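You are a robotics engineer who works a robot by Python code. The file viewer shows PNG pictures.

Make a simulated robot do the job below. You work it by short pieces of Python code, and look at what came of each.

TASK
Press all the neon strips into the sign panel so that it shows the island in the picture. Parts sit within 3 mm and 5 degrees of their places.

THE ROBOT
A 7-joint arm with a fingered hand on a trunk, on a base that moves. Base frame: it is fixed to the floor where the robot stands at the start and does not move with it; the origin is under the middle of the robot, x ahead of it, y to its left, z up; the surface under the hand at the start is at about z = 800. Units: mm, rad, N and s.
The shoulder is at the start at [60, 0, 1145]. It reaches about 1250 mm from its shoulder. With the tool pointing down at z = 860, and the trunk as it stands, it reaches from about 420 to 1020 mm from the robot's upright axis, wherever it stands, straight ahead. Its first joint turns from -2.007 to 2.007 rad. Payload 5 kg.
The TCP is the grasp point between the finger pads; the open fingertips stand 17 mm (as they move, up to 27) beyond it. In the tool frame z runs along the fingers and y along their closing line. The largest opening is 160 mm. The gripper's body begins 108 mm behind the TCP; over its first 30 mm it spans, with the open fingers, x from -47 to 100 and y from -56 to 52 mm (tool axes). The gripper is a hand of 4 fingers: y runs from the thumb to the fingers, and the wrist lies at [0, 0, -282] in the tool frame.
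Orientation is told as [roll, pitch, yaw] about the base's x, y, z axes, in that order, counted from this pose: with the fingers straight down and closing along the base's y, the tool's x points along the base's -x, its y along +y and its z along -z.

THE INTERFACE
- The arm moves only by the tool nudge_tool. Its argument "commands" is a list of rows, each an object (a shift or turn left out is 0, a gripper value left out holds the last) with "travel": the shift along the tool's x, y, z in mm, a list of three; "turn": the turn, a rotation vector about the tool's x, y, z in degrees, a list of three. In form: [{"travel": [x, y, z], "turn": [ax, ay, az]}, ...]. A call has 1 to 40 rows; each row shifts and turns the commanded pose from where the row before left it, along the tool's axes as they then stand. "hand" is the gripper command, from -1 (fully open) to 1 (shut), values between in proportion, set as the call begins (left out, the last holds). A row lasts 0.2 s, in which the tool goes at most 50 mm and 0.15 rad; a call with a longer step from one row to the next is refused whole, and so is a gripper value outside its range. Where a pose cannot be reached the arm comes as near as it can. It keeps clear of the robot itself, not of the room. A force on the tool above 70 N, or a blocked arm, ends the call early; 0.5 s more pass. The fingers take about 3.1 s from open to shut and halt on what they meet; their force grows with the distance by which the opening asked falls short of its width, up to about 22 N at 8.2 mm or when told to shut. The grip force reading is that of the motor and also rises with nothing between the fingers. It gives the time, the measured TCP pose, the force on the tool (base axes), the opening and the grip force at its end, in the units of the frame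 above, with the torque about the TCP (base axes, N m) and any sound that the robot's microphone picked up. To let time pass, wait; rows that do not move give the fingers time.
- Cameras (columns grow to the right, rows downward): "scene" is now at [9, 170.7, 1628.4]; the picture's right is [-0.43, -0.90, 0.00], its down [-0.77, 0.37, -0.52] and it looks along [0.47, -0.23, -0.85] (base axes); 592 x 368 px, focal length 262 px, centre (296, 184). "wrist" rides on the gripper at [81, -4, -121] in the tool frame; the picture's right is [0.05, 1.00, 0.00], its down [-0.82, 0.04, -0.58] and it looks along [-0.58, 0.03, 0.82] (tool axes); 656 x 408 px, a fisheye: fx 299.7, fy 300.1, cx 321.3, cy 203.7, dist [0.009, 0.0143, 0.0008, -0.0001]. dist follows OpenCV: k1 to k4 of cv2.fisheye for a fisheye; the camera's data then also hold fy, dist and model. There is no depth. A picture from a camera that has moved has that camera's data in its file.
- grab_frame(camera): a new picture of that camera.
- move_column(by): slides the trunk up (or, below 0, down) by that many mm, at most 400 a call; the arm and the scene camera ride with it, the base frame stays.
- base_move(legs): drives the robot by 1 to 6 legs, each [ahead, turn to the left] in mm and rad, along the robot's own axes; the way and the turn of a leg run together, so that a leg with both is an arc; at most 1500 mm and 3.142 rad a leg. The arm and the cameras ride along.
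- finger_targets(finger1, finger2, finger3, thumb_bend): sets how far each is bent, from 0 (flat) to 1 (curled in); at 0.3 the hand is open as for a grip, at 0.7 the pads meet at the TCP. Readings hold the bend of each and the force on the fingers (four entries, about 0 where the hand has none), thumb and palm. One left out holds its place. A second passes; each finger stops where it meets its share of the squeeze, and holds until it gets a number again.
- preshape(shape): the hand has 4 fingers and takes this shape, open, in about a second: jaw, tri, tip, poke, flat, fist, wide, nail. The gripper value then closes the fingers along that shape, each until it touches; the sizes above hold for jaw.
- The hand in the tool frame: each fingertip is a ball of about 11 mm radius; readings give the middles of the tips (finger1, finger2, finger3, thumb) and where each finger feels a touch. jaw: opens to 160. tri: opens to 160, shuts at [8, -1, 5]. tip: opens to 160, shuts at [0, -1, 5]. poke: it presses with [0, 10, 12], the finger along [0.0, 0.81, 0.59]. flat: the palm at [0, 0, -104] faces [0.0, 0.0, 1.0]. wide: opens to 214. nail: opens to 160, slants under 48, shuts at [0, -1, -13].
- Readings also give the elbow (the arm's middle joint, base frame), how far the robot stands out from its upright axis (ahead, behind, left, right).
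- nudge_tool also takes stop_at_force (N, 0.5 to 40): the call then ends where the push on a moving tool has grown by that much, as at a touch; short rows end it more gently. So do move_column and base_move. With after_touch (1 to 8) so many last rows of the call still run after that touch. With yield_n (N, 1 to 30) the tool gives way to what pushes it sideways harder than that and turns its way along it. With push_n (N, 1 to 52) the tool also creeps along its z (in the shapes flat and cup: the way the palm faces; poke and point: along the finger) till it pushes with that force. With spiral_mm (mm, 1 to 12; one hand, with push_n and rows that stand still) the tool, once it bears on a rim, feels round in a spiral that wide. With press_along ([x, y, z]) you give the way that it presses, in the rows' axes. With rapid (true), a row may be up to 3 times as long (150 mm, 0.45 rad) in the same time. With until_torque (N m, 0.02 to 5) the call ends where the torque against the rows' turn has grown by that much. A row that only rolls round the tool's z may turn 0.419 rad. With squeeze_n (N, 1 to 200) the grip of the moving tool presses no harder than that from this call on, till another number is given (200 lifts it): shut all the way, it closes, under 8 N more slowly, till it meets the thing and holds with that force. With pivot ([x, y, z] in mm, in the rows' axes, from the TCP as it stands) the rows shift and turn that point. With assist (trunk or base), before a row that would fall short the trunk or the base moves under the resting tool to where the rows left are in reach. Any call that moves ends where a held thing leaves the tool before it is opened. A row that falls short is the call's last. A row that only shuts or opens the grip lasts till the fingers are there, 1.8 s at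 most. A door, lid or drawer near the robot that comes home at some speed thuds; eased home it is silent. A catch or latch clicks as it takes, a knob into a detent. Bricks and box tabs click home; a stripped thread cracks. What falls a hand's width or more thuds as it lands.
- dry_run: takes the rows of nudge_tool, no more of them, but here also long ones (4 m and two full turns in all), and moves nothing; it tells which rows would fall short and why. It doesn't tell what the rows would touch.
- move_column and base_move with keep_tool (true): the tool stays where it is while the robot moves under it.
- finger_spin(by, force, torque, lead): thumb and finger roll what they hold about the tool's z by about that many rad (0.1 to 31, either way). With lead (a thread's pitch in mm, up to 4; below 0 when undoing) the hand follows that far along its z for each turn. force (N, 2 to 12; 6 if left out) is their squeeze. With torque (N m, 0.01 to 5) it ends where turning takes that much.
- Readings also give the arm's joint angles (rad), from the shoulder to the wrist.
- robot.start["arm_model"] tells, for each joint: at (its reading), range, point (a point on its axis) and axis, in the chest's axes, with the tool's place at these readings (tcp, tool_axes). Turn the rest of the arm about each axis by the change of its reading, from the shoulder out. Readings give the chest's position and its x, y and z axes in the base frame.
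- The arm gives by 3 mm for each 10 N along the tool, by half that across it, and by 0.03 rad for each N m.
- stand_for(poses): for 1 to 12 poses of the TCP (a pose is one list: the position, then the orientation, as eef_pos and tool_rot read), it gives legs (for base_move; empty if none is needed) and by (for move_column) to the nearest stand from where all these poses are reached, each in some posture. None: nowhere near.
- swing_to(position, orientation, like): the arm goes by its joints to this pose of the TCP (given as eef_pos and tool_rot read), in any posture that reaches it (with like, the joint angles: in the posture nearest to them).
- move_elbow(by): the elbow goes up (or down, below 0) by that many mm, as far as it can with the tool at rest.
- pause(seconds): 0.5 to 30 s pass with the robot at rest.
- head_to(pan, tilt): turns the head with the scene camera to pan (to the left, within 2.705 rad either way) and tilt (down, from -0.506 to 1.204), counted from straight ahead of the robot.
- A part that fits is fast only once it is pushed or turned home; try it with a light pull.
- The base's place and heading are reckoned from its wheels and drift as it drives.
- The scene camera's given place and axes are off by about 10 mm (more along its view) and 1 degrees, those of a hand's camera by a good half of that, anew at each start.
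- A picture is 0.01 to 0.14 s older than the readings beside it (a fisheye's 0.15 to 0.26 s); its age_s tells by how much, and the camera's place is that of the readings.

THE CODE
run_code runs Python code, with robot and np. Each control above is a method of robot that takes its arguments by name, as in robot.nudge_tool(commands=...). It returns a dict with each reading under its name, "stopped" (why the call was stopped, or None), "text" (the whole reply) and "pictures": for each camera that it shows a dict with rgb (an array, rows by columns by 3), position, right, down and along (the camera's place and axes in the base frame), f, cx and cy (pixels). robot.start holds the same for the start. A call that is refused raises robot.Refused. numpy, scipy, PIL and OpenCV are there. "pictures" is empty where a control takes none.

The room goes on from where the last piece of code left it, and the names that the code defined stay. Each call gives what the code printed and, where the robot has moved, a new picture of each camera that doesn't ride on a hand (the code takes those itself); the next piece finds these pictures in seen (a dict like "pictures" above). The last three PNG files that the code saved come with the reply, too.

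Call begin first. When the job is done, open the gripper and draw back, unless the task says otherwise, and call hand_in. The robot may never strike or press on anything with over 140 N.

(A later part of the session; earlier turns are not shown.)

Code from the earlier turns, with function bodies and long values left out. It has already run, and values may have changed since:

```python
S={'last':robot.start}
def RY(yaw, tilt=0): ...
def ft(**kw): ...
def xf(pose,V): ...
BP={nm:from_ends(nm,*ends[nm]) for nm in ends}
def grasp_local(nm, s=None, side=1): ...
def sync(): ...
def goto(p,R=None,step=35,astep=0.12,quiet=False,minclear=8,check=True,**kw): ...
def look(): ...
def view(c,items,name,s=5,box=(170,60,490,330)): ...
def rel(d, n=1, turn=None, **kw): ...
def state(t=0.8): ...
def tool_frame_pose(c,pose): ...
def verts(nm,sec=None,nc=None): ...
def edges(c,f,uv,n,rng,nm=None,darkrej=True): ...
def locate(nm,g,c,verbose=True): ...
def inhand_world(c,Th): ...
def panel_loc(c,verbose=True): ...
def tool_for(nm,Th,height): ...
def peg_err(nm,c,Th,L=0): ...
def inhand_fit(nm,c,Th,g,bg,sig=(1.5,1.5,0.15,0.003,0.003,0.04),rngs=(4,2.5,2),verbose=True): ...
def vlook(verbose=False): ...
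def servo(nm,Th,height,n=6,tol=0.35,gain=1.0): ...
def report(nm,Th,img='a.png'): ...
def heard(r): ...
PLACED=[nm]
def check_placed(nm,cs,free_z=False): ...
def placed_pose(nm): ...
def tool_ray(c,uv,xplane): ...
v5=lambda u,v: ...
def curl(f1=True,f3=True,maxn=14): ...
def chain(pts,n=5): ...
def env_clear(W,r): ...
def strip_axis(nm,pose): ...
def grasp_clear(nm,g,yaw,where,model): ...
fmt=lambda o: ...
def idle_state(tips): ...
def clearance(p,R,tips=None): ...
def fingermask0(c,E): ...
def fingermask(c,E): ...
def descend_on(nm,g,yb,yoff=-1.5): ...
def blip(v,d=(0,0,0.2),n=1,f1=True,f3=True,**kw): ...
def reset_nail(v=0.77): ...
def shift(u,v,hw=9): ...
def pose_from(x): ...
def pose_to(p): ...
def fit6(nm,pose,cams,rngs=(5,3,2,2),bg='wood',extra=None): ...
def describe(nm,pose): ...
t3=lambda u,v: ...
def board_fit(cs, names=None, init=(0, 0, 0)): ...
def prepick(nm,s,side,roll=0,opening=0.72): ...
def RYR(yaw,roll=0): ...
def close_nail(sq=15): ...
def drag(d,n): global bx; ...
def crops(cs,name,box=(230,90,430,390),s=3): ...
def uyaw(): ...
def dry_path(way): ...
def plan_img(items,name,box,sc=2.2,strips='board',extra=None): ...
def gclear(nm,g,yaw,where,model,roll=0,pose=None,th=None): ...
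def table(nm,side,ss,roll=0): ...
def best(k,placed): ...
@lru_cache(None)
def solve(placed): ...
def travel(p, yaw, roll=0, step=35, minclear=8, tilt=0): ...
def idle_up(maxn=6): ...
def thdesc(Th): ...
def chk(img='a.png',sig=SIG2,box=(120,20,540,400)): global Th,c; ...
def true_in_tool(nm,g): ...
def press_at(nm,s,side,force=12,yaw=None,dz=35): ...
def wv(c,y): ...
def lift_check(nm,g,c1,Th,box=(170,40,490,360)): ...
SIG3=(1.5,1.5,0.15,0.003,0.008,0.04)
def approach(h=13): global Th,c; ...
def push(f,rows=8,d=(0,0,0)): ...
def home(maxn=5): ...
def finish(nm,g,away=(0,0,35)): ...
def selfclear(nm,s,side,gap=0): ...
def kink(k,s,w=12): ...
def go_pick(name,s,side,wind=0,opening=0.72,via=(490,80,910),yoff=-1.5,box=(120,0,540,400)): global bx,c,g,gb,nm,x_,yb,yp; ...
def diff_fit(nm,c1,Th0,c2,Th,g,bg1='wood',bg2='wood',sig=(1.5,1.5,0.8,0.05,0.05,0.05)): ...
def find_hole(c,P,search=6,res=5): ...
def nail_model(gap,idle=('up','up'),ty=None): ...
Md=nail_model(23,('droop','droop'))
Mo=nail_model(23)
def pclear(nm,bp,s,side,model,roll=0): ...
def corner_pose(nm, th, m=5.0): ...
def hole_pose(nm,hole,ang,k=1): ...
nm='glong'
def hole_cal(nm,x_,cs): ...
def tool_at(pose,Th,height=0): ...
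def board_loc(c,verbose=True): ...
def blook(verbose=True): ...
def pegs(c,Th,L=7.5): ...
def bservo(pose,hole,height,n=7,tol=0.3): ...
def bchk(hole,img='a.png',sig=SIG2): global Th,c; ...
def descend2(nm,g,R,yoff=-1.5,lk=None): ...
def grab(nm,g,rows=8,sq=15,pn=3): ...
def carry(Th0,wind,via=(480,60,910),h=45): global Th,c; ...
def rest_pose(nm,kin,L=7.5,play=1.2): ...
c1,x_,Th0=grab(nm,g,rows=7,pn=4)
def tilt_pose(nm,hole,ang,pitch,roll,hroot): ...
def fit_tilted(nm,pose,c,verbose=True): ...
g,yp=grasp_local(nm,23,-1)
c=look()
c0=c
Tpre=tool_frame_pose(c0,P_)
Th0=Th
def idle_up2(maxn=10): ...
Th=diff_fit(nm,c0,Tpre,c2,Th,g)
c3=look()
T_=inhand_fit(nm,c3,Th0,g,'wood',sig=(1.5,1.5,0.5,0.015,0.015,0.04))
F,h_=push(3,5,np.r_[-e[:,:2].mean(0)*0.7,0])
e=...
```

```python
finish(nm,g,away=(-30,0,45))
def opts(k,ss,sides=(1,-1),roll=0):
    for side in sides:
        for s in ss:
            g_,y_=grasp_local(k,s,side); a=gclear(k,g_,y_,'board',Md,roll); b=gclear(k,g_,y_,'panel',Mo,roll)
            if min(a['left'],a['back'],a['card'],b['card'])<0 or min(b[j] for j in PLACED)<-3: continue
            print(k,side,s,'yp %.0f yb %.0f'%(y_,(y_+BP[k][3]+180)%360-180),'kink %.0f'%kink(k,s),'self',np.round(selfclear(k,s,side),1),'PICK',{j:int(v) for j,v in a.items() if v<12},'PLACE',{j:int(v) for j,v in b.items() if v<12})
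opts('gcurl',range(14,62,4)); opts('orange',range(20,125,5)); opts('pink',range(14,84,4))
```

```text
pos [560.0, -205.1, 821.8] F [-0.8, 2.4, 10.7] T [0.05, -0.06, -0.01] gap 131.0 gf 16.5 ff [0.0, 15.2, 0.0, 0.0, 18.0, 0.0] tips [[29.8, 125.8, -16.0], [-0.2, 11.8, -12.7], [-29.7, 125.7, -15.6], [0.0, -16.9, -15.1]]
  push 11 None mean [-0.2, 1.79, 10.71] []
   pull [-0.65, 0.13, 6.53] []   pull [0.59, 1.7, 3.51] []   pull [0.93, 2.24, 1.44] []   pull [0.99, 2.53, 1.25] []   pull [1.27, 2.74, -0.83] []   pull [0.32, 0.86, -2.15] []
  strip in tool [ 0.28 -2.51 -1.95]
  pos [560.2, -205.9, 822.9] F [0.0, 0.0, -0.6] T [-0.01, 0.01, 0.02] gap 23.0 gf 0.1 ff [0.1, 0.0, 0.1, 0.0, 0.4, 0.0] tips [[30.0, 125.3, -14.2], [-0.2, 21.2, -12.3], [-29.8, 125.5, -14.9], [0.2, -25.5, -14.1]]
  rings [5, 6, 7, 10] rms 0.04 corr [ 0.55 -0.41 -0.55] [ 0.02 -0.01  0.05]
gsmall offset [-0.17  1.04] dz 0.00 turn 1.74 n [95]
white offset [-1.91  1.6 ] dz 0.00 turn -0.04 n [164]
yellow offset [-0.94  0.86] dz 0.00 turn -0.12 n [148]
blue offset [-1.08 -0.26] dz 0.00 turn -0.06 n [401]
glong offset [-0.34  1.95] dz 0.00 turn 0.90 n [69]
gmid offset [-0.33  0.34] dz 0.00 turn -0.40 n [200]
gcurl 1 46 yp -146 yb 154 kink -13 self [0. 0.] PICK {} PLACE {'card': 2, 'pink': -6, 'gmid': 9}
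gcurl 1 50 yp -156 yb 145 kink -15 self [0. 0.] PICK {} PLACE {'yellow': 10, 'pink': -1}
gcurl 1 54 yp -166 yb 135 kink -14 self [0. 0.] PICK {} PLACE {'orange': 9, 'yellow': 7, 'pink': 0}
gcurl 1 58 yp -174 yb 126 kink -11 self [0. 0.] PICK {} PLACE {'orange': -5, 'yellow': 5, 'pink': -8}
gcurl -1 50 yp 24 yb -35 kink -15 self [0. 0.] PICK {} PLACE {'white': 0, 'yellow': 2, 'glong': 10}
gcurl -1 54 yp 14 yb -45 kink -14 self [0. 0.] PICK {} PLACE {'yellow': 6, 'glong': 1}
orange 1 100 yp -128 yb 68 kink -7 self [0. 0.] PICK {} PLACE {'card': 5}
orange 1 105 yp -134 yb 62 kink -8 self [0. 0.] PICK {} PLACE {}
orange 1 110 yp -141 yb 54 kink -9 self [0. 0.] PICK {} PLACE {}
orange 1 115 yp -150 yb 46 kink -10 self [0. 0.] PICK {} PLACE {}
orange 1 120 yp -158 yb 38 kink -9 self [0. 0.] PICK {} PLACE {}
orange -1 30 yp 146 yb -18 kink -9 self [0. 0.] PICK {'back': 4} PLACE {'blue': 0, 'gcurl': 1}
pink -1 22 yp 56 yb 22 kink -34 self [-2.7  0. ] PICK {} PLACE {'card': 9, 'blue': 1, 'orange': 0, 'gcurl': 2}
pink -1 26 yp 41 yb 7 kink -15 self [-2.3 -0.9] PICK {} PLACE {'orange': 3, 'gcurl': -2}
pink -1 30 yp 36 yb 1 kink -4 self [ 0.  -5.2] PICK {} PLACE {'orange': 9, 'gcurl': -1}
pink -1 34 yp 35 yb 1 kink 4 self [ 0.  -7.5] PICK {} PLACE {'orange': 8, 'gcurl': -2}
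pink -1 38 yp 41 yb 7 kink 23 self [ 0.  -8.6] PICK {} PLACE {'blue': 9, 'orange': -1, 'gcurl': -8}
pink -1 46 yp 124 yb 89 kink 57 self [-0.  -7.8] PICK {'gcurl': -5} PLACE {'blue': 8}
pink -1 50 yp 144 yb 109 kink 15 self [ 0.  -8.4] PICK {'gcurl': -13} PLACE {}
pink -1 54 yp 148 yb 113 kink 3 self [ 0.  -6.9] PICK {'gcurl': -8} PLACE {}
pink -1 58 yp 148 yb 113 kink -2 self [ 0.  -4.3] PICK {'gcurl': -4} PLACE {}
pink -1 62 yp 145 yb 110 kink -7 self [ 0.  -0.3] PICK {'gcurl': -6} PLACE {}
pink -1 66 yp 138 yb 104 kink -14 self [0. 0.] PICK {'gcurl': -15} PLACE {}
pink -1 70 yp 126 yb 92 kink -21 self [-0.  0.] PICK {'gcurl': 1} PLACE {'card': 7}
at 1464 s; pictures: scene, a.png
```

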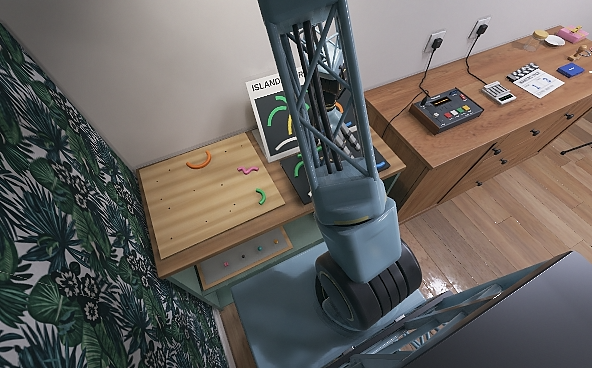

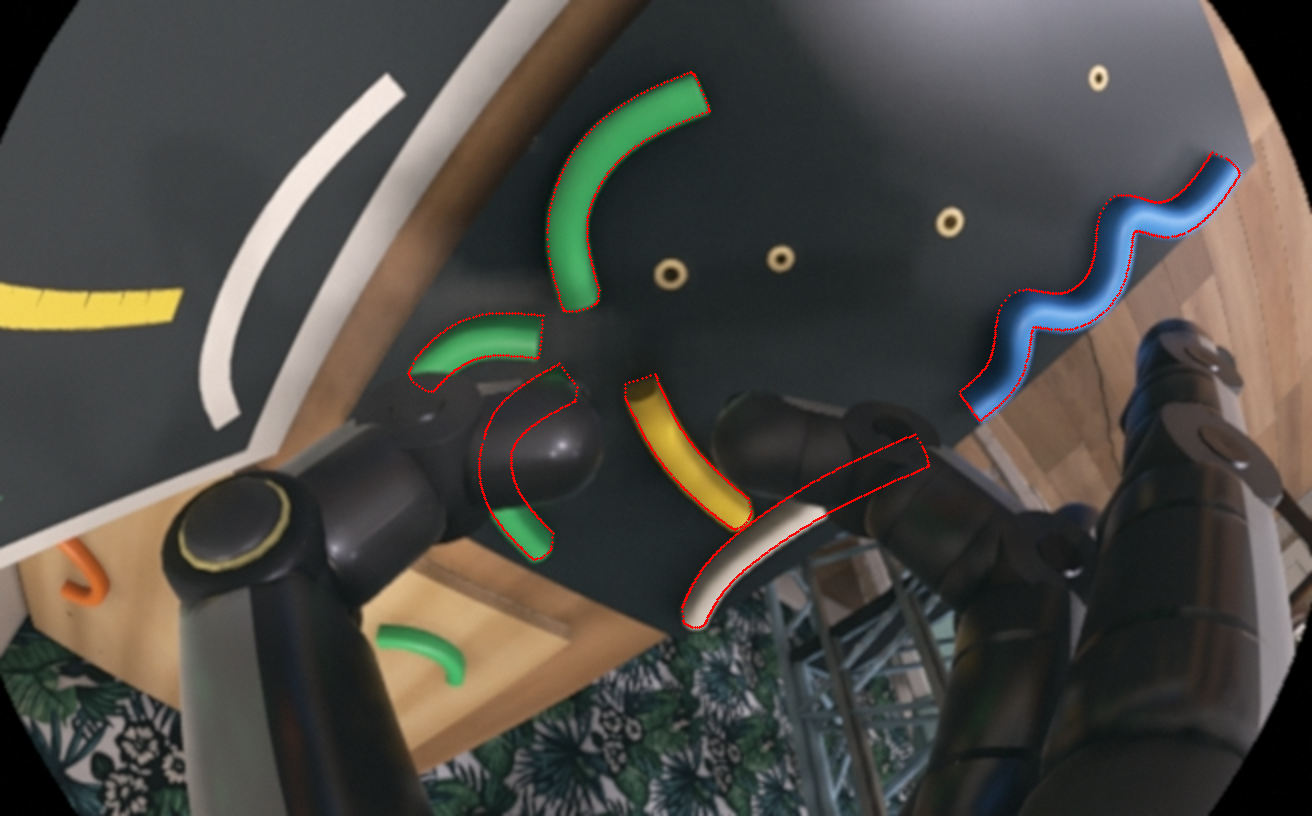

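```python
for side,ss in ((1,(48,51,54,57)),(-1,(50,51,52,53,54,55))):
    for s in ss:
        for ro in ((0,-3,-6) if side==1 else (-1.5,-3)):
            g_,y_=grasp_local('gcurl',s,side); o,p_,y=pclear('gcurl',BP['gcurl'],s,side,Mo,ro); b=gclear('gcurl',g_,y_,'panel',Mo,ro)
            print(side,s,ro,'yp %.0f yb %.0f'%(y_,y),'PICK',{j:int(v) for j,v in o.items() if v<12},'PLACE',{j:round(v,1) for j,v in b.items() if v<12 and j in PLACED+['card']})
for k,s,side in (('pink',64,-1),('pink',62,-1),('pink',66,-1),('orange',103,1)):
    o,p_,y=pclear(k,BP[k],s,side,Md); print(k,s,p_,y,{j:int(v) for j,v in o.items() if v<15})
g_,y_=grasp_local('gcurl',52,-1)
plan_img([(xf(placed_pose('gcurl'),np.r_[g_,0]),y_,Mo)],'a.png',(360,660,-450,-30),sc=3)
```

```text
1 48 0 yp -151 yb 150 PICK {'panel': -10} PLACE {'card': np.float64(10.0), 'yellow': np.float64(11.6)}
1 48 -3 yp -151 yb 150 PICK {'panel': -3} PLACE {'yellow': np.float64(10.4)}
1 48 -6 yp -151 yb 150 PICK {'panel': 3} PLACE {'yellow': np.float64(8.4)}
1 51 0 yp -158 yb 143 PICK {'panel': -10} PLACE {'yellow': np.float64(9.4)}
1 51 -3 yp -158 yb 143 PICK {'panel': -3} PLACE {'yellow': np.float64(8.0)}
1 51 -6 yp -158 yb 143 PICK {'panel': 3} PLACE {'yellow': np.float64(5.8)}
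1 54 0 yp -166 yb 135 PICK {'panel': -2} PLACE {'yellow': np.float64(7.3)}
1 54 -3 yp -166 yb 135 PICK {'panel': 0} PLACE {'yellow': np.float64(5.8)}
1 54 -6 yp -166 yb 135 PICK {'panel': 6} PLACE {'yellow': np.float64(3.4)}
1 57 0 yp -172 yb 128 PICK {'panel': 9} PLACE {'yellow': np.float64(5.9)}
1 57 -3 yp -172 yb 128 PICK {'panel': 10} PLACE {'yellow': np.float64(4.2)}
1 57 -6 yp -172 yb 128 PICK {} PLACE {'yellow': np.float64(1.7)}
-1 50 -1.5 yp 24 yb -35 PICK {} PLACE {'white': np.float64(1.8), 'yellow': np.float64(4.2), 'glong': np.float64(11.3)}
-1 50 -3 yp 24 yb -35 PICK {} PLACE {'white': np.float64(3.9), 'yellow': np.float64(6.0)}
-1 51 -1.5 yp 22 yb -37 PICK {} PLACE {'white': np.float64(5.1), 'yellow': np.float64(6.3), 'glong': np.float64(9.3)}
-1 51 -3 yp 22 yb -37 PICK {} PLACE {'white': np.float64(6.9), 'yellow': np.float64(8.0), 'glong': np.float64(11.0)}
-1 52 -1.5 yp 19 yb -40 PICK {} PLACE {'white': np.float64(8.8), 'yellow': np.float64(8.7), 'glong': np.float64(7.2)}
-1 52 -3 yp 19 yb -40 PICK {} PLACE {'white': np.float64(10.4), 'yellow': np.float64(9.9), 'glong': np.float64(9.1)}
-1 53 -1.5 yp 17 yb -42 PICK {} PLACE {'yellow': np.float64(8.2), 'glong': np.float64(5.2)}
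-1 53 -3 yp 17 yb -42 PICK {} PLACE {'yellow': np.float64(9.1), 'glong': np.float64(7.2)}
-1 54 -1.5 yp 14 yb -45 PICK {} PLACE {'yellow': np.float64(7.5), 'glong': np.float64(3.2)}
-1 54 -3 yp 14 yb -45 PICK {} PLACE {'yellow': np.float64(8.4), 'glong': np.float64(5.3)}
-1 55 -1.5 yp 12 yb -47 PICK {} PLACE {'yellow': np.float64(6.9), 'glong': np.float64(1.1)}
-1 55 -3 yp 12 yb -47 PICK {} PLACE {'yellow': np.float64(7.8), 'glong': np.float64(3.4)}
pink 64 [597.21  51.03 810.  ] 107.61254040630325 {'gcurl': -10}
pink 62 [596.57  52.84 810.  ] 110.34154281270764 {'gcurl': -6}
pink 66 [597.74  49.21 810.  ] 103.78330800714451 {'gcurl': -15}
orange 103 [700.28 232.62 810.  ] 64.25549838175448 {}
at 1464 s; pictures: a.png
```

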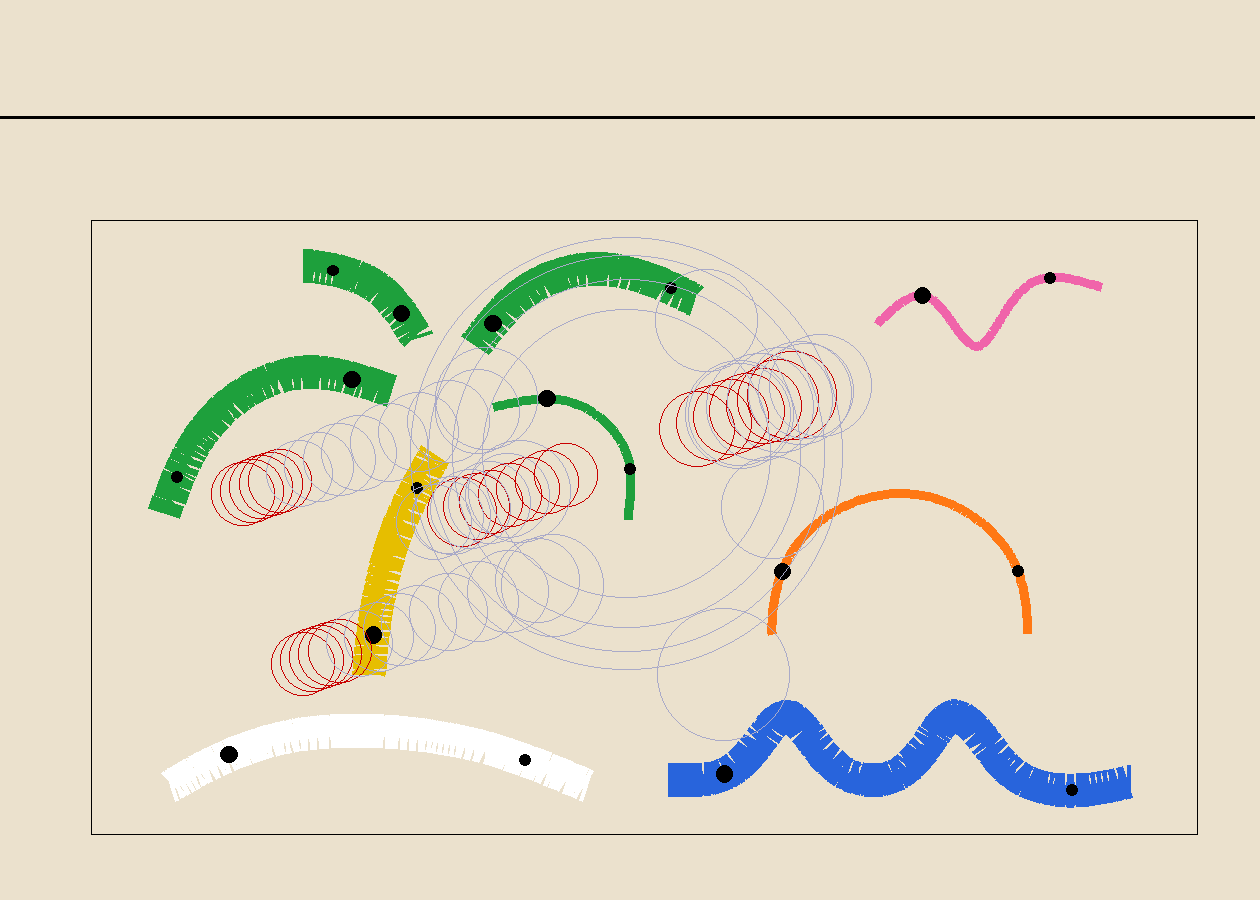

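```python
go_pick('gcurl',52,-1,via=(480,40,910))
```

```text
gcurl grasp [459.98  56.92 812.  ] yawp 19.4 yawb -39.9 pick {} place {'glong': 6}
at [481.9, 39.0, 909.2] uyaw -232.3 q [-0.661, 0.412, -0.634, 2.409, 0.555, 0.459, 2.046] None
at [478.3, 42.1, 907.2] uyaw -40.2 q [0.103, 0.349, 0.223, 2.412, -0.206, 0.396, -0.571] None
at [460.0, 56.3, 880.5] uyaw -40.3 q [0.017, 0.394, 0.18, 2.457, -0.244, 0.305, -0.485] None
  board shift [-0.92 -0.53  0.39] mad 0.31 {'orange': 17, 'pink': 92, 'gcurl': 125}
gcurl grasp [464.49  54.41 812.  ] yawp 19.4 yawb -39.2 pick {} place {'glong': 6}
  pose [477.97  55.53 812.   -60.89] grasp point in tool [-3.1   2.1  68.26]
  pose [478.34  56.27 812.   -58.65] grasp point in tool [-0.92 -1.66 32.41]
  pose [478.88  56.05 812.   -58.65] grasp point in tool [ 1.02 -2.06 13.66]
  pose [478.58  56.17 812.   -59.27] grasp point in tool [ 1.44 -2.06 13.71]
  pos [465.4, 58.0, 815.3] F [1.0, -0.2, 0.6] T [0.0, 0.01, 0.0] gap 22.4 gf 0.1 ff [0.0, 0.0, 0.1, 0.0, 0.0, 0.1] tips [[29.2, 125.2, -15.0], [-0.6, 21.2, -11.6], [-30.1, 124.2, -14.8], [-0.3, -24.6, -14.1]]
  pose [479.42  56.67 812.   -60.26] grasp point in tool [-0.26 -1.26  3.53]
  pos [465.5, 57.9, 811.1] F [0.8, -0.4, 3.6] T [-0.02, 0.02, 0.01] gap 22.5 gf 0.0 ff [0.0, 1.9, 0.0, 0.1, 2.0, 0.1] tips [[29.2, 125.2, -15.0], [-0.6, 21.2, -11.6], [-30.1, 124.2, -14.8], [-0.3, -24.6, -14.1]]
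[None, [-1.4, 18.2, -1.8], None, [-0.3, -24.1, -1.9]]
  pose [479.36  56.98 812.   -59.93] grasp point in tool [-0.53 -1.57 -1.19]
[585.0, 310.0, 350.0, 350.0]
at 1491 s; pictures: scene, a.png
```

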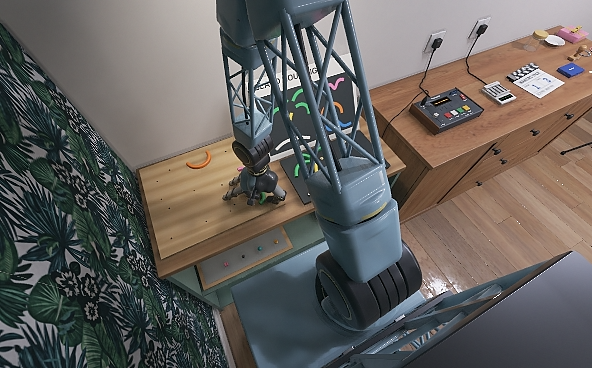

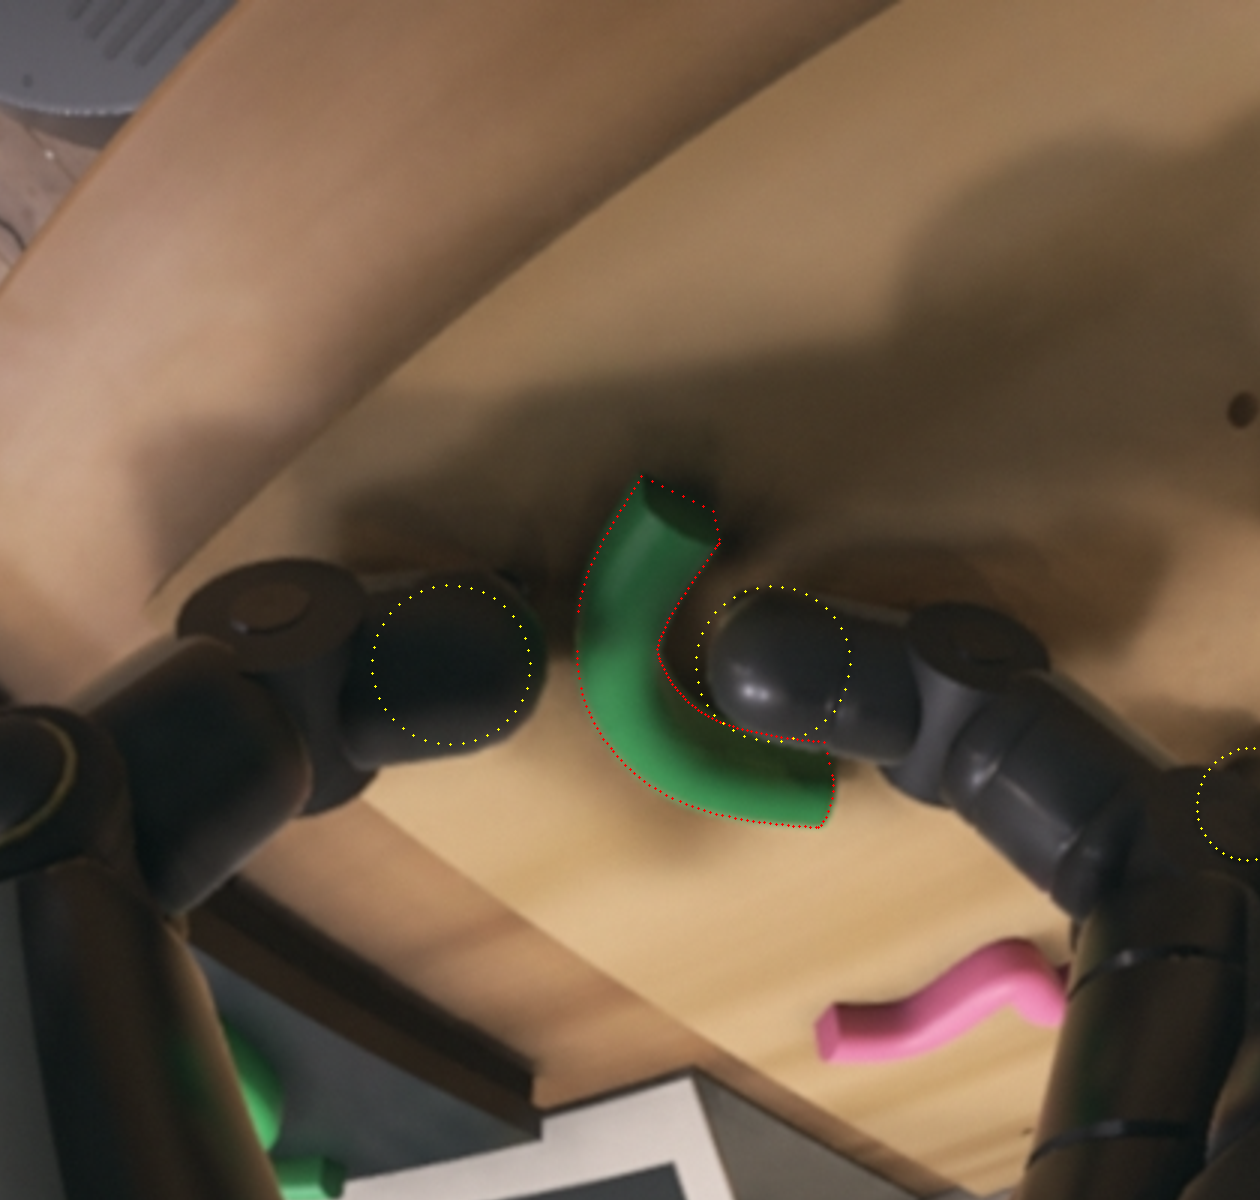

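```python
c0=c; x0_=x_.copy()
c1,x_,Th0=grab(nm,g,rows=7,pn=4); print(S['last'].get('touch'))
Th=lift_check(nm,g,c1,Th0,box=(190,100,470,340))
c2=S['c']; T_=diff_fit(nm,c1,Th0,c2,Th,g); thdesc(T_)
```

```text
closed: gap 6.5 ff [3.7, 11.0, 3.6, 0.0, 12.4, 0.0] tips [[29.7, 115.8, -7.0], [0.2, 12.4, -11.8], [-30.1, 115.1, -6.9], [-0.2, -17.2, -14.3]] F [0.4, 1.8, 8.3] None
  pose [479.49  55.9  812.   -58.83] grasp point in tool [-1.99 -3.04 -0.87]
[[30.2, 114.4, 1.7], [-3.2, 4.0, -6.3], [-29.8, 113.8, 1.7], [-3.3, -7.9, -9.0]]
None [-0.7, -0.7, 0.2] [0.1, 5.5, 0.0, 0.0, 5.6, 0.1]
idle 0 [0.0, 0.74, 0.0, 0.58] [[30.8, 125.9, -16.8], [-0.3, 11.7, -12.6], [-29.6, 126.2, -16.5], [0.2, -17.6, -13.9]] [0.1, 5.6, 0.0, 0.1, 5.7, 0.1] 5.3
  in hand: n 91 mad 0.32 shift [1.89 0.57 0.01] turn [ 0.01 -1.44  0.68] grow -0.05
  strip up in tool [-0.02 -0.03  1.  ] g [-0.29 -2.47 -0.86]
  diff n 72 mad 0.13 shift [-0.38 -0.1   0.76] turn [-2.08  0.54 -1.53] +- [0.78 0.9  0.43] grow -0.53
  strip up in tool [0.01 0.01 1.  ] g [-2.29 -2.85 -0.1 ]
at 1498 s; pictures: scene, a.png, b.png
```

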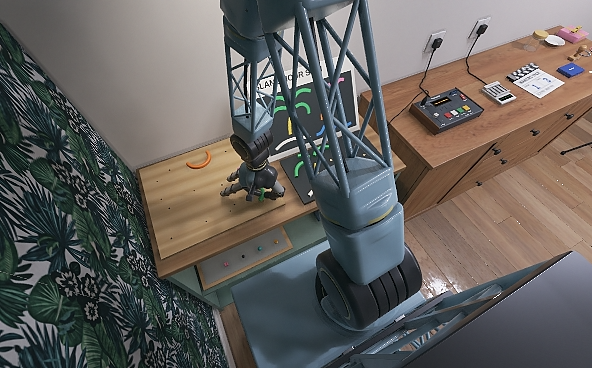

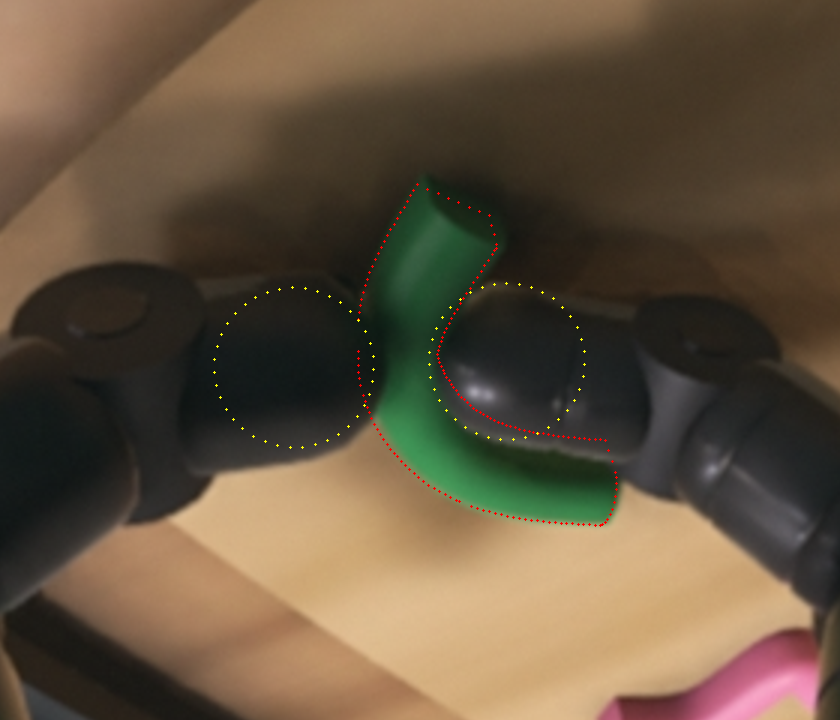

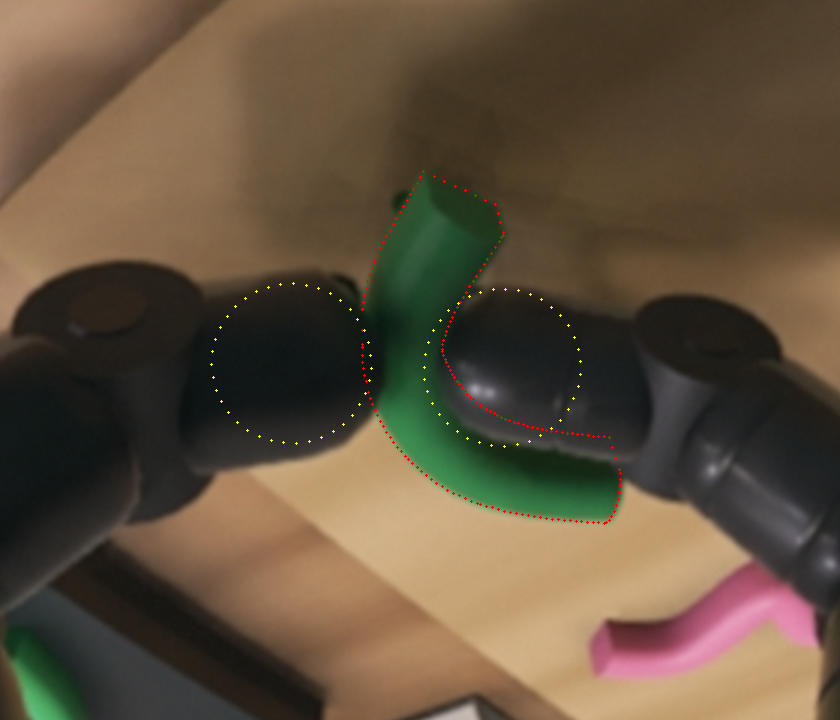

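```python
T_=inhand_fit(nm,c2,(Th0[0],Th0[1]+[1.5,0.5,0]),g,'wood',sig=(1.5,1.5,0.15,0.003,0.004,0.04)); thdesc(T_)
carry(T_,0,via=(480,-20,908)); print(S['last']['finger forces'])
```

```text
in hand: n 89 mad 0.35 shift [ 0.28  0.06 -0.02] turn [-0.05 -0.72  0.66] grow 0.11
  strip up in tool [-0.01 -0.03  1.  ] g [-0.31 -2.48 -0.89]
[ 507.51 -236.63  868.71] 20.031402423670507 [-0.02  0.02 -1.  ] {'left': np.float64(555.7416172227399), 'back': np.float64(224.87969644445457), 'card': np.float64(78.53059949395839)}
at [478.6, -19.1, 906.3] uyaw -39.5 q [0.262, 0.354, 0.236, 2.417, -0.206, 0.389, -0.73] None
at [478.8, -18.8, 906.6] uyaw 19.9 q [0.49, 0.386, 0.496, 2.417, -0.454, 0.424, -1.525] None
at [506.7, -235.3, 905.9] uyaw 19.7 q [0.904, 0.492, 0.49, 2.215, -0.456, 0.536, -1.979] None
t 1506.7 pos [505.5, -233.5, 870.2] rot [0.023, 0.019, 0.35] F [0.0, 0.6, -0.7] T [-0.02, -0.01, 0.01] gap 132.0 gf 4.7 stop None {}
  rings [5, 6, 7, 16, 17] rms 0.07 corr [-0.3  -1.29 -0.25] [0.   0.02 0.02]
  in hand: n 70 mad 0.21 shift [-0.02 -0.05  0.01] turn [0.04 0.23 0.15] grow 0.59
  strip up in tool [-0.01 -0.03  1.  ] g [-0.29 -2.53 -0.89]
[0.862, 0.569, 0.443, 2.203, -0.503, 0.497, -1.946] [[30.8, 125.9, -16.8], [-0.3, 11.7, -12.6], [-29.6, 126.2, -16.5], [0.2, -17.6, -13.9]]
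[0.1, 5.2, 0.2, 0.1, 5.3, 0.0]
at 1507 s; pictures: scene, a.png
```

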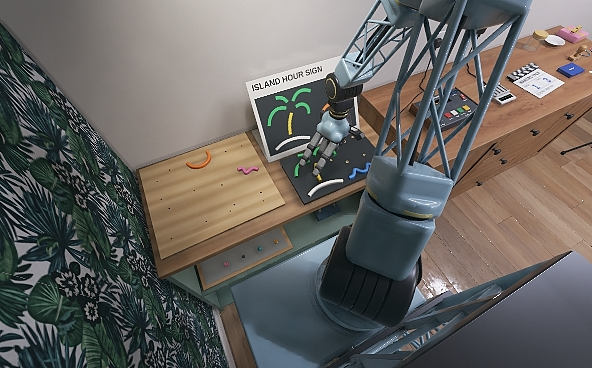

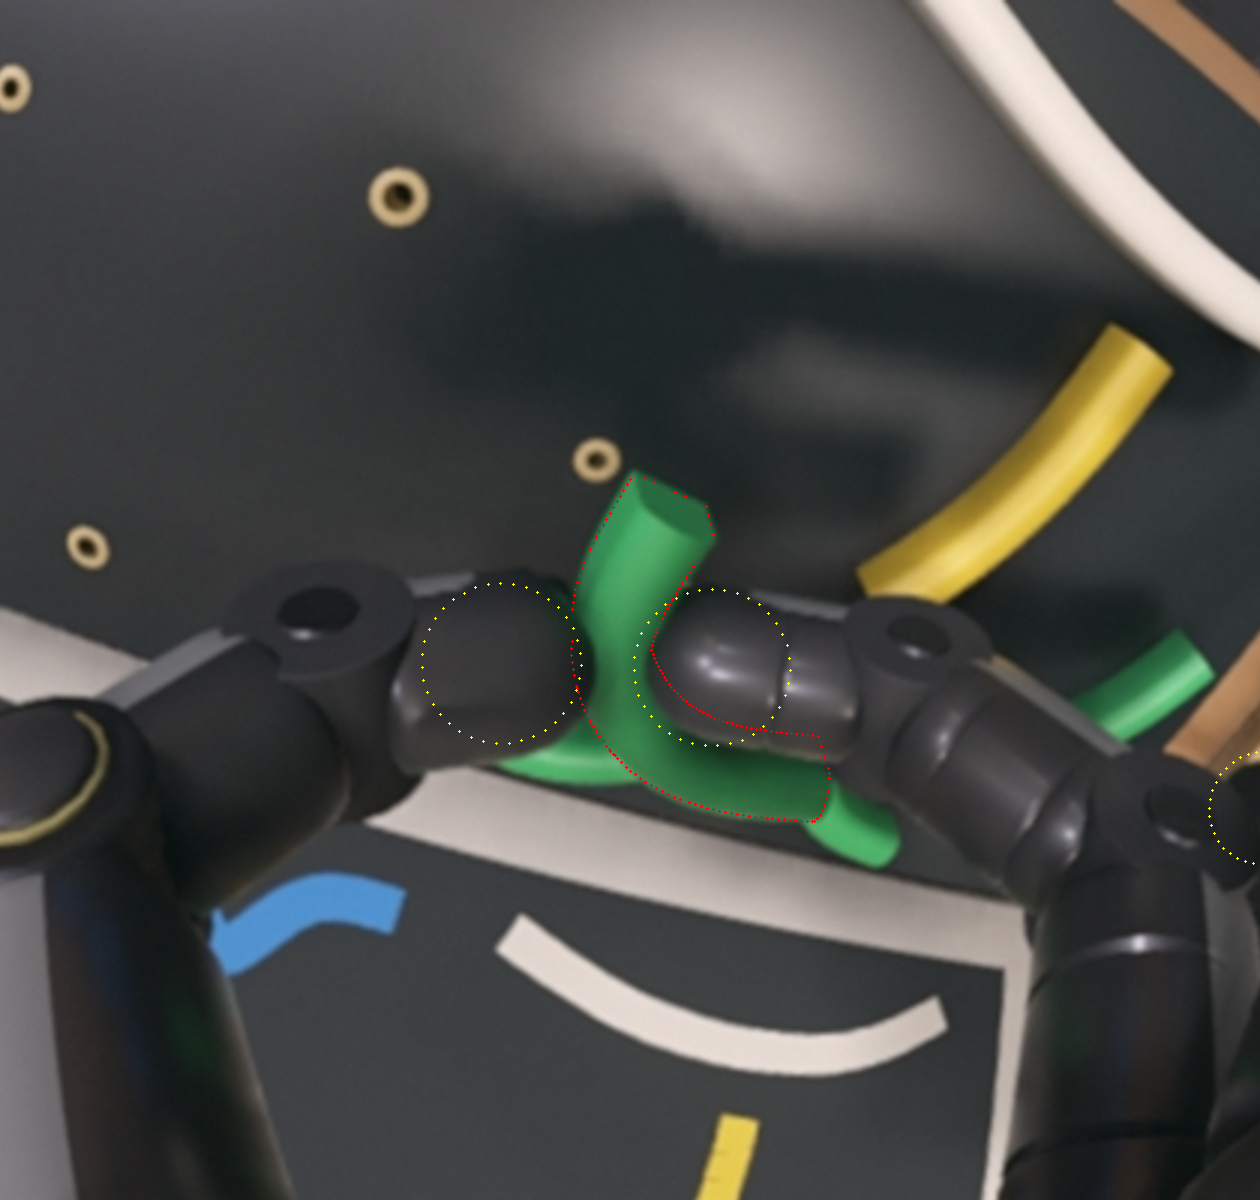

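```python
approach()
F,h_=push(3,7); e=chk(sig=SIG3,box=(120,0,540,400))
```

```text
rings [5, 6, 16, 17] rms 0.11 corr [-0.41 -0.83  1.38] [-0.04  0.03  0.12]
  in hand: n 66 mad 0.25 shift [-0.05  0.23  0.01] turn [ 0.03  0.2  -0.46] grow 0.59
  strip up in tool [-0.   -0.03  1.  ] g [-0.32 -2.3  -0.88]
  servo 0 peg err [-1.18 -1.15 -1.   -1.31] h 21.3 ang [0.42 0.25 0.38]
  servo 1 peg err [ 0.05 -0.55  0.04 -0.54] h 12.4 ang [-0.18 -0.07 -0.02]
  servo 2 peg err [-0.8  -0.14 -0.81 -0.14] h 13.4 ang [-0.13 -0.07 -0.01]
  servo 3 peg err [ 0.21 -0.65  0.2  -0.63] h 12.1 ang [-0.13 -0.01 -0.03]
  servo 4 peg err [-0.43 -0.34 -0.4  -0.37] h 12.7 ang [0.21 0.1  0.08]
  servo 5 peg err [1.02 0.27 1.06 0.24] h 13.4 ang [0.15 0.09 0.08]
[0.838, 0.63, 0.403, 2.196, -0.536, 0.436, -1.922] [[30.8, 125.9, -16.8], [-0.3, 11.7, -12.6], [-29.6, 126.2, -16.5], [0.2, -17.6, -13.9]]
  pos [508.7, -235.8, 832.1] F [-0.3, 0.3, -0.4] T [-0.01, 0.03, 0.01] gap 132.0 gf 5.0 ff [0.0, 5.2, 0.1, 0.0, 5.3, 0.1] tips [[30.8, 125.9, -16.8], [-0.3, 11.7, -12.6], [-29.6, 126.2, -16.5], [0.2, -17.6, -13.9]]
  push 3 None mean [0.01, 0.68, -0.33] []
  in hand: n 83 mad 0.33 shift [-0.07 -0.03 -0.  ] turn [ 0.03 -0.03 -0.13] grow 0.72
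  strip up in tool [-0.01 -0.03  1.  ] g [-0.39 -2.34 -0.88]
  peg err [0.97 0.74 1.06 0.66] h [7.66 7.59] tcp [ 508.56 -236.13  831.32]
at 1518 s; pictures: scene, a.png
```

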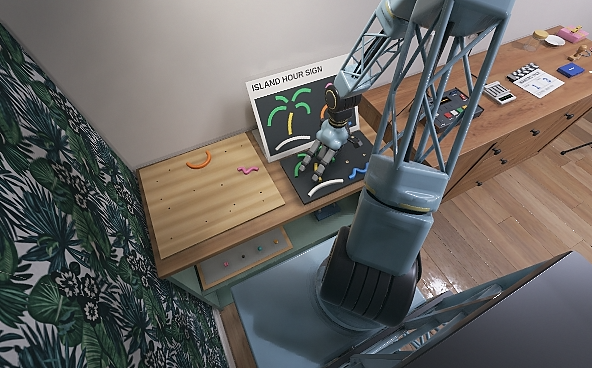

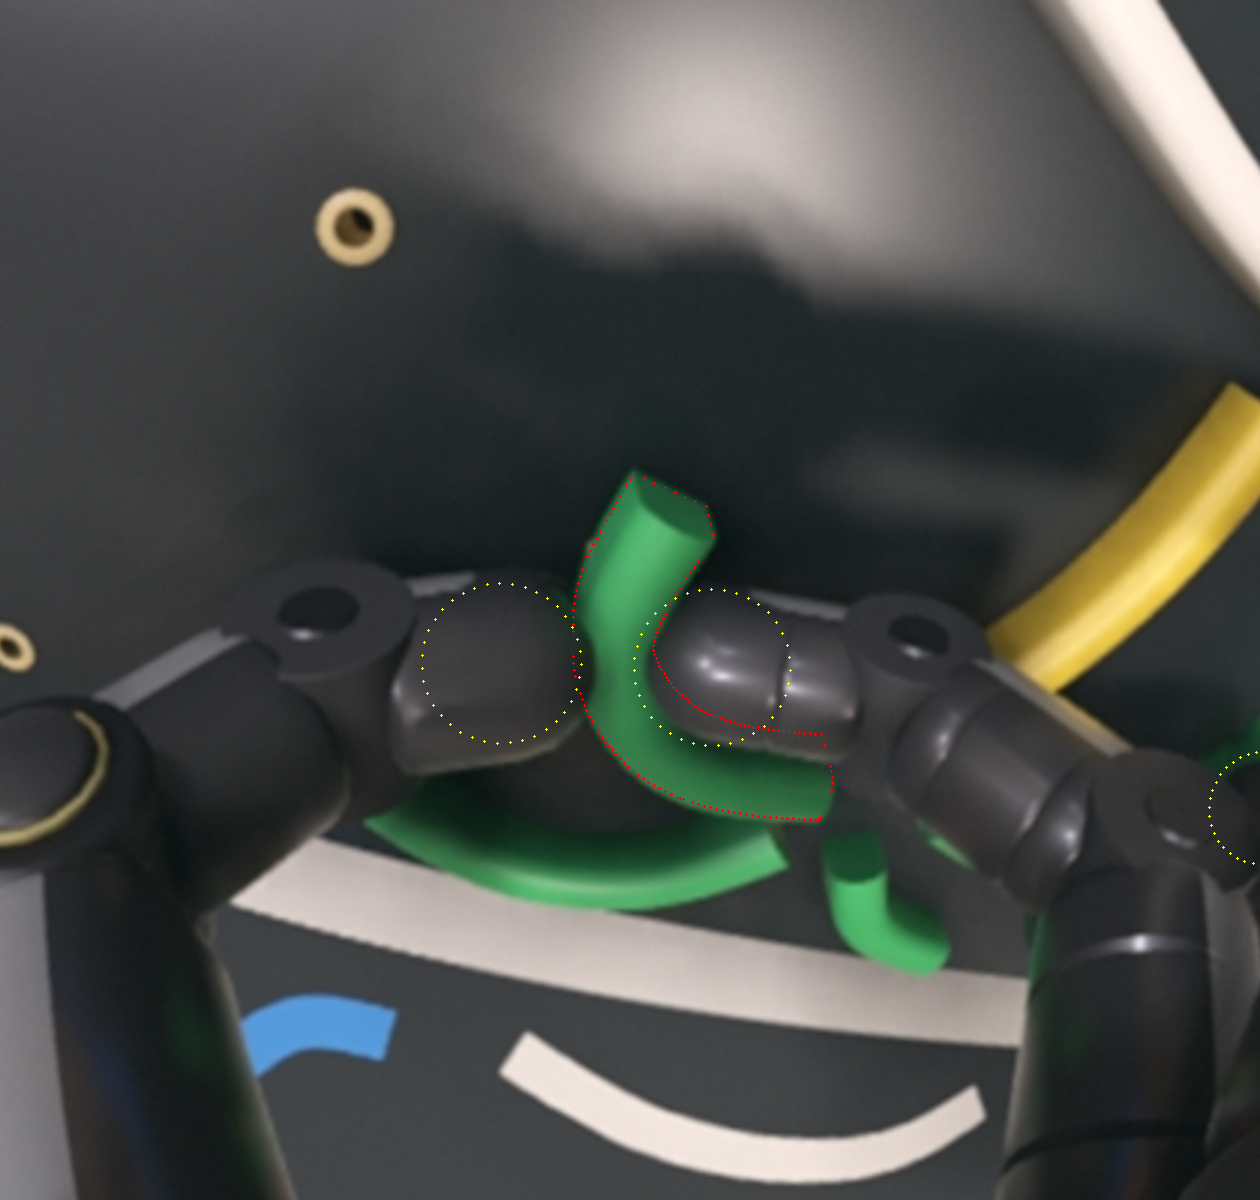

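```python
F,h_=push(2,2,np.r_[-e[:,:2].mean(0)*0.7,0]); e=chk(None,sig=SIG3)
d=np.r_[-e[:,:2].mean(0)*0.6,0] if np.hypot(*e[:,:2].mean(0))>0.5 else (0,0,0)
F,h_=push(3,5,d); e=chk(sig=SIG3,box=(120,0,540,400))
```

```text
pos [508.3, -237.4, 830.9] F [-0.8, -0.4, -0.5] T [0.02, -0.01, -0.01] gap 132.0 gf 5.2 ff [0.0, 5.2, 0.0, 0.0, 5.2, 0.0] tips [[30.8, 125.9, -16.8], [-0.3, 11.7, -12.6], [-29.6, 126.2, -16.5], [0.2, -17.6, -13.9]]
  push 2 None mean [-0.09, -0.23, -0.01] []
  in hand: n 86 mad 0.34 shift [-0.01 -0.01  0.  ] turn [ 0.04  0.02 -0.06] grow 0.78
  strip up in tool [-0.   -0.03  1.  ] g [-0.4  -2.35 -0.88]
  peg err [ 0.59 -0.2   0.71 -0.3 ] h [6.57 6.51] tcp [ 508.2  -237.08  830.25]
  pos [507.5, -236.3, 828.4] F [2.1, -0.2, 3.3] T [-0.01, -0.02, 0.01] gap 131.9 gf 6.9 ff [0.0, 6.1, 0.0, 0.0, 6.9, 0.1] tips [[30.8, 125.9, -16.8], [-0.3, 11.7, -12.6], [-29.6, 126.2, -16.5], [0.2, -17.6, -13.9]]
  push 3 None mean [1.49, 0.21, 2.66] []
  in hand: n 87 mad 0.33 shift [-0.48 -0.04 -0.01] turn [ 0.04 -0.01  0.22] grow 0.88
  strip up in tool [-0.   -0.03  1.  ] g [-0.89 -2.39 -0.88]
  peg err [0.25 0.39 0.26 0.38] h [4.78 4.75] tcp [ 507.27 -236.53  828.49]
at 1523 s; pictures: scene, a.png
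```

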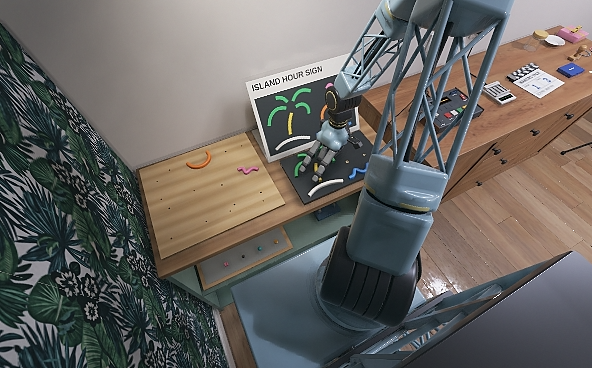

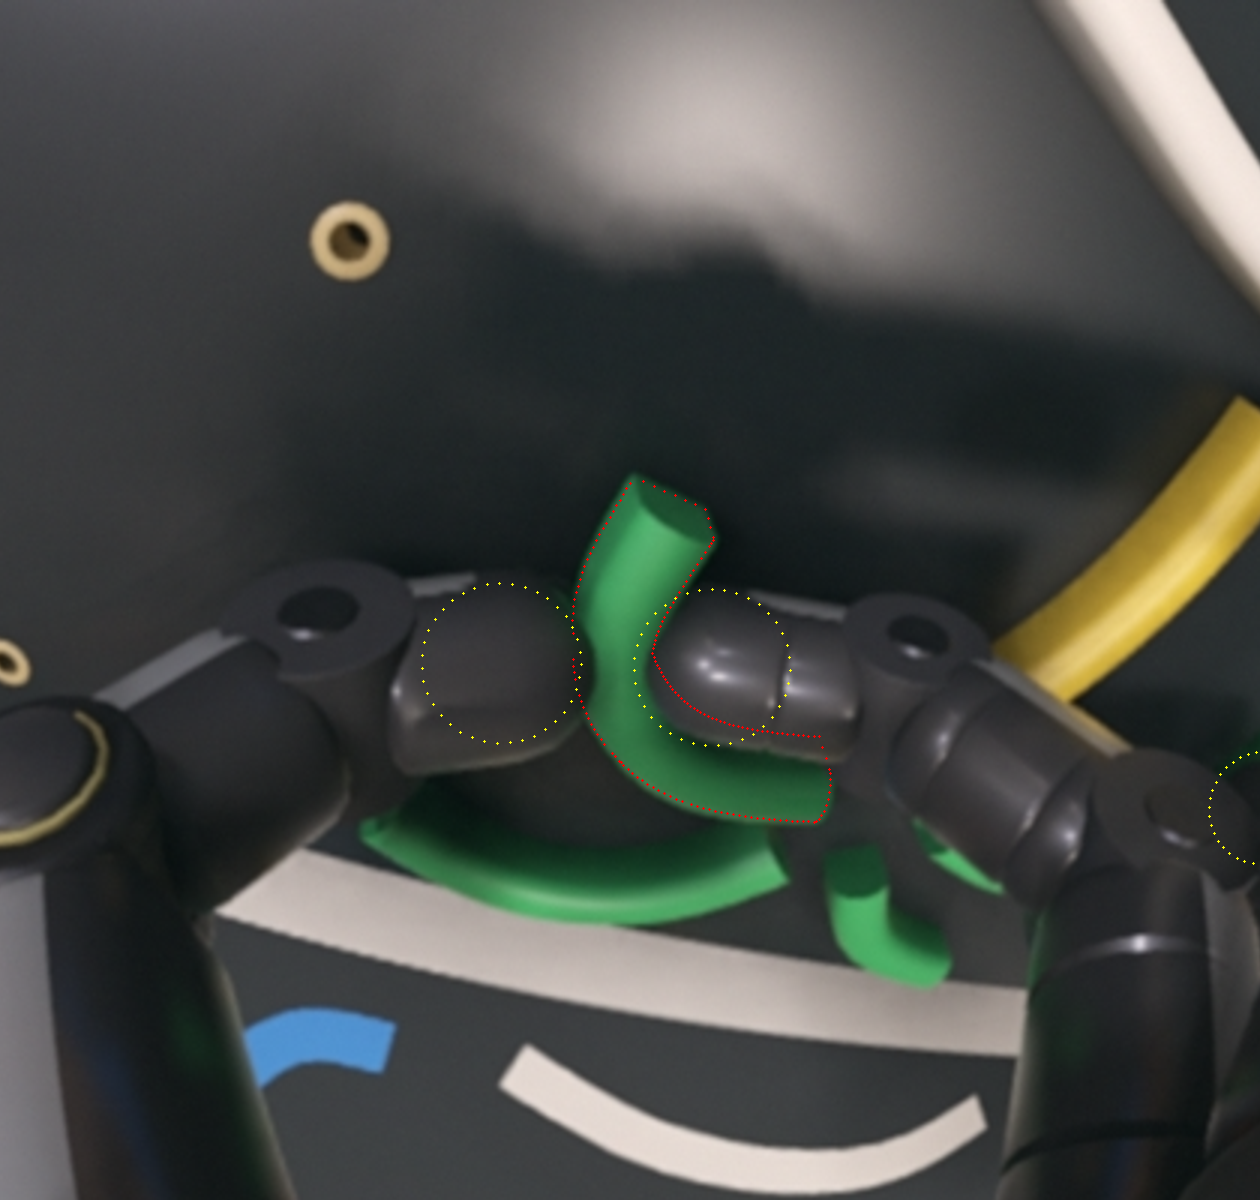

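```python
F,h_=push(4,6,(0.7,0.1,0)); e=chk(sig=SIG3,box=(120,0,540,400))
if not h_ and e[:,2].max()+8<4.3: print(home(3)); e=chk(sig=SIG3,box=(120,0,540,400)); print(S['last'].get('touch'))
```

```text
pos [508.4, -237.2, 823.1] F [-0.3, -0.3, 0.3] T [0.01, 0.0, -0.03] gap 132.0 gf 6.2 ff [0.1, 6.2, 0.0, 0.0, 6.0, 0.1] tips [[30.8, 125.9, -16.8], [-0.3, 11.7, -12.6], [-29.6, 126.2, -16.5], [0.2, -17.6, -13.9]]
  push 4 None mean [0.09, -0.27, 0.2] []
  in hand: n 90 mad 0.35 shift [ 0.1   0.02 -0.01] turn [-0.   -0.39  0.43] grow 0.82
  strip up in tool [-0.01 -0.03  1.  ] g [-0.83 -2.36 -0.9 ]
  peg err [0.86 0.4  0.66 0.56] h [-0.29 -0.54] tcp [ 507.69 -236.4   823.21]
  pos [506.8, -237.3, 821.8] F [0.3, -0.5, 3.6] T [0.03, 0.0, 0.01] gap 132.0 gf 8.1 ff [0.0, 7.5, 0.0, 0.1, 8.8, 0.0] tips [[30.8, 125.9, -16.8], [-0.3, 11.7, -12.6], [-29.6, 126.2, -16.5], [0.2, -17.6, -13.9]]
  push 4 None mean [0.0, 0.28, 4.55] []
  in hand: n 93 mad 0.25 shift [-0.14  0.1  -0.01] turn [-0.   -0.12  0.23] grow 0.82
  strip up in tool [-0.01 -0.03  1.  ] g [-0.99 -2.26 -0.9 ]
  peg err [1.14 0.4  0.85 0.65] h [-0.86 -1.18] tcp [ 507.76 -236.49  822.57]
  pos [506.9, -237.2, 821.5] F [0.9, -0.6, 5.5] T [-0.03, 0.0, 0.08] gap 132.1 gf 9.1 ff [0.1, 7.6, 0.0, 0.0, 10.8, 0.0] tips [[30.8, 125.9, -16.8], [0.1, 11.7, -13.6], [-29.6, 126.2, -16.5], [0.5, -17.4, -15.2]]
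  push 7 None mean [1.11, -0.73, 6.26] ['heard: snap']
  in hand: n 94 mad 0.28 shift [-0.46 -0.14 -0.01] turn [-0.01 -0.22  0.  ] grow 0.97
  strip up in tool [-0.02 -0.03  1.  ] g [-1.48 -2.4  -0.92]
  peg err [1.84 0.5  1.56 0.74] h [-1.1  -1.57] tcp [ 507.91 -236.44  822.2 ]
True
  in hand: n 94 mad 0.27 shift [ 0.01 -0.   -0.  ] turn [ 0.   -0.05 -0.  ] grow 0.95
  strip up in tool [-0.02 -0.03  1.  ] g [-1.47 -2.41 -0.92]
  peg err [1.84 0.5  1.56 0.74] h [-1.06 -1.55] tcp [ 507.91 -236.44  822.22]
[None, [-1.9, 3.6, -6.4], None, [-1.0, -9.7, -9.3]]
at 1534 s; pictures: scene, a.png
```

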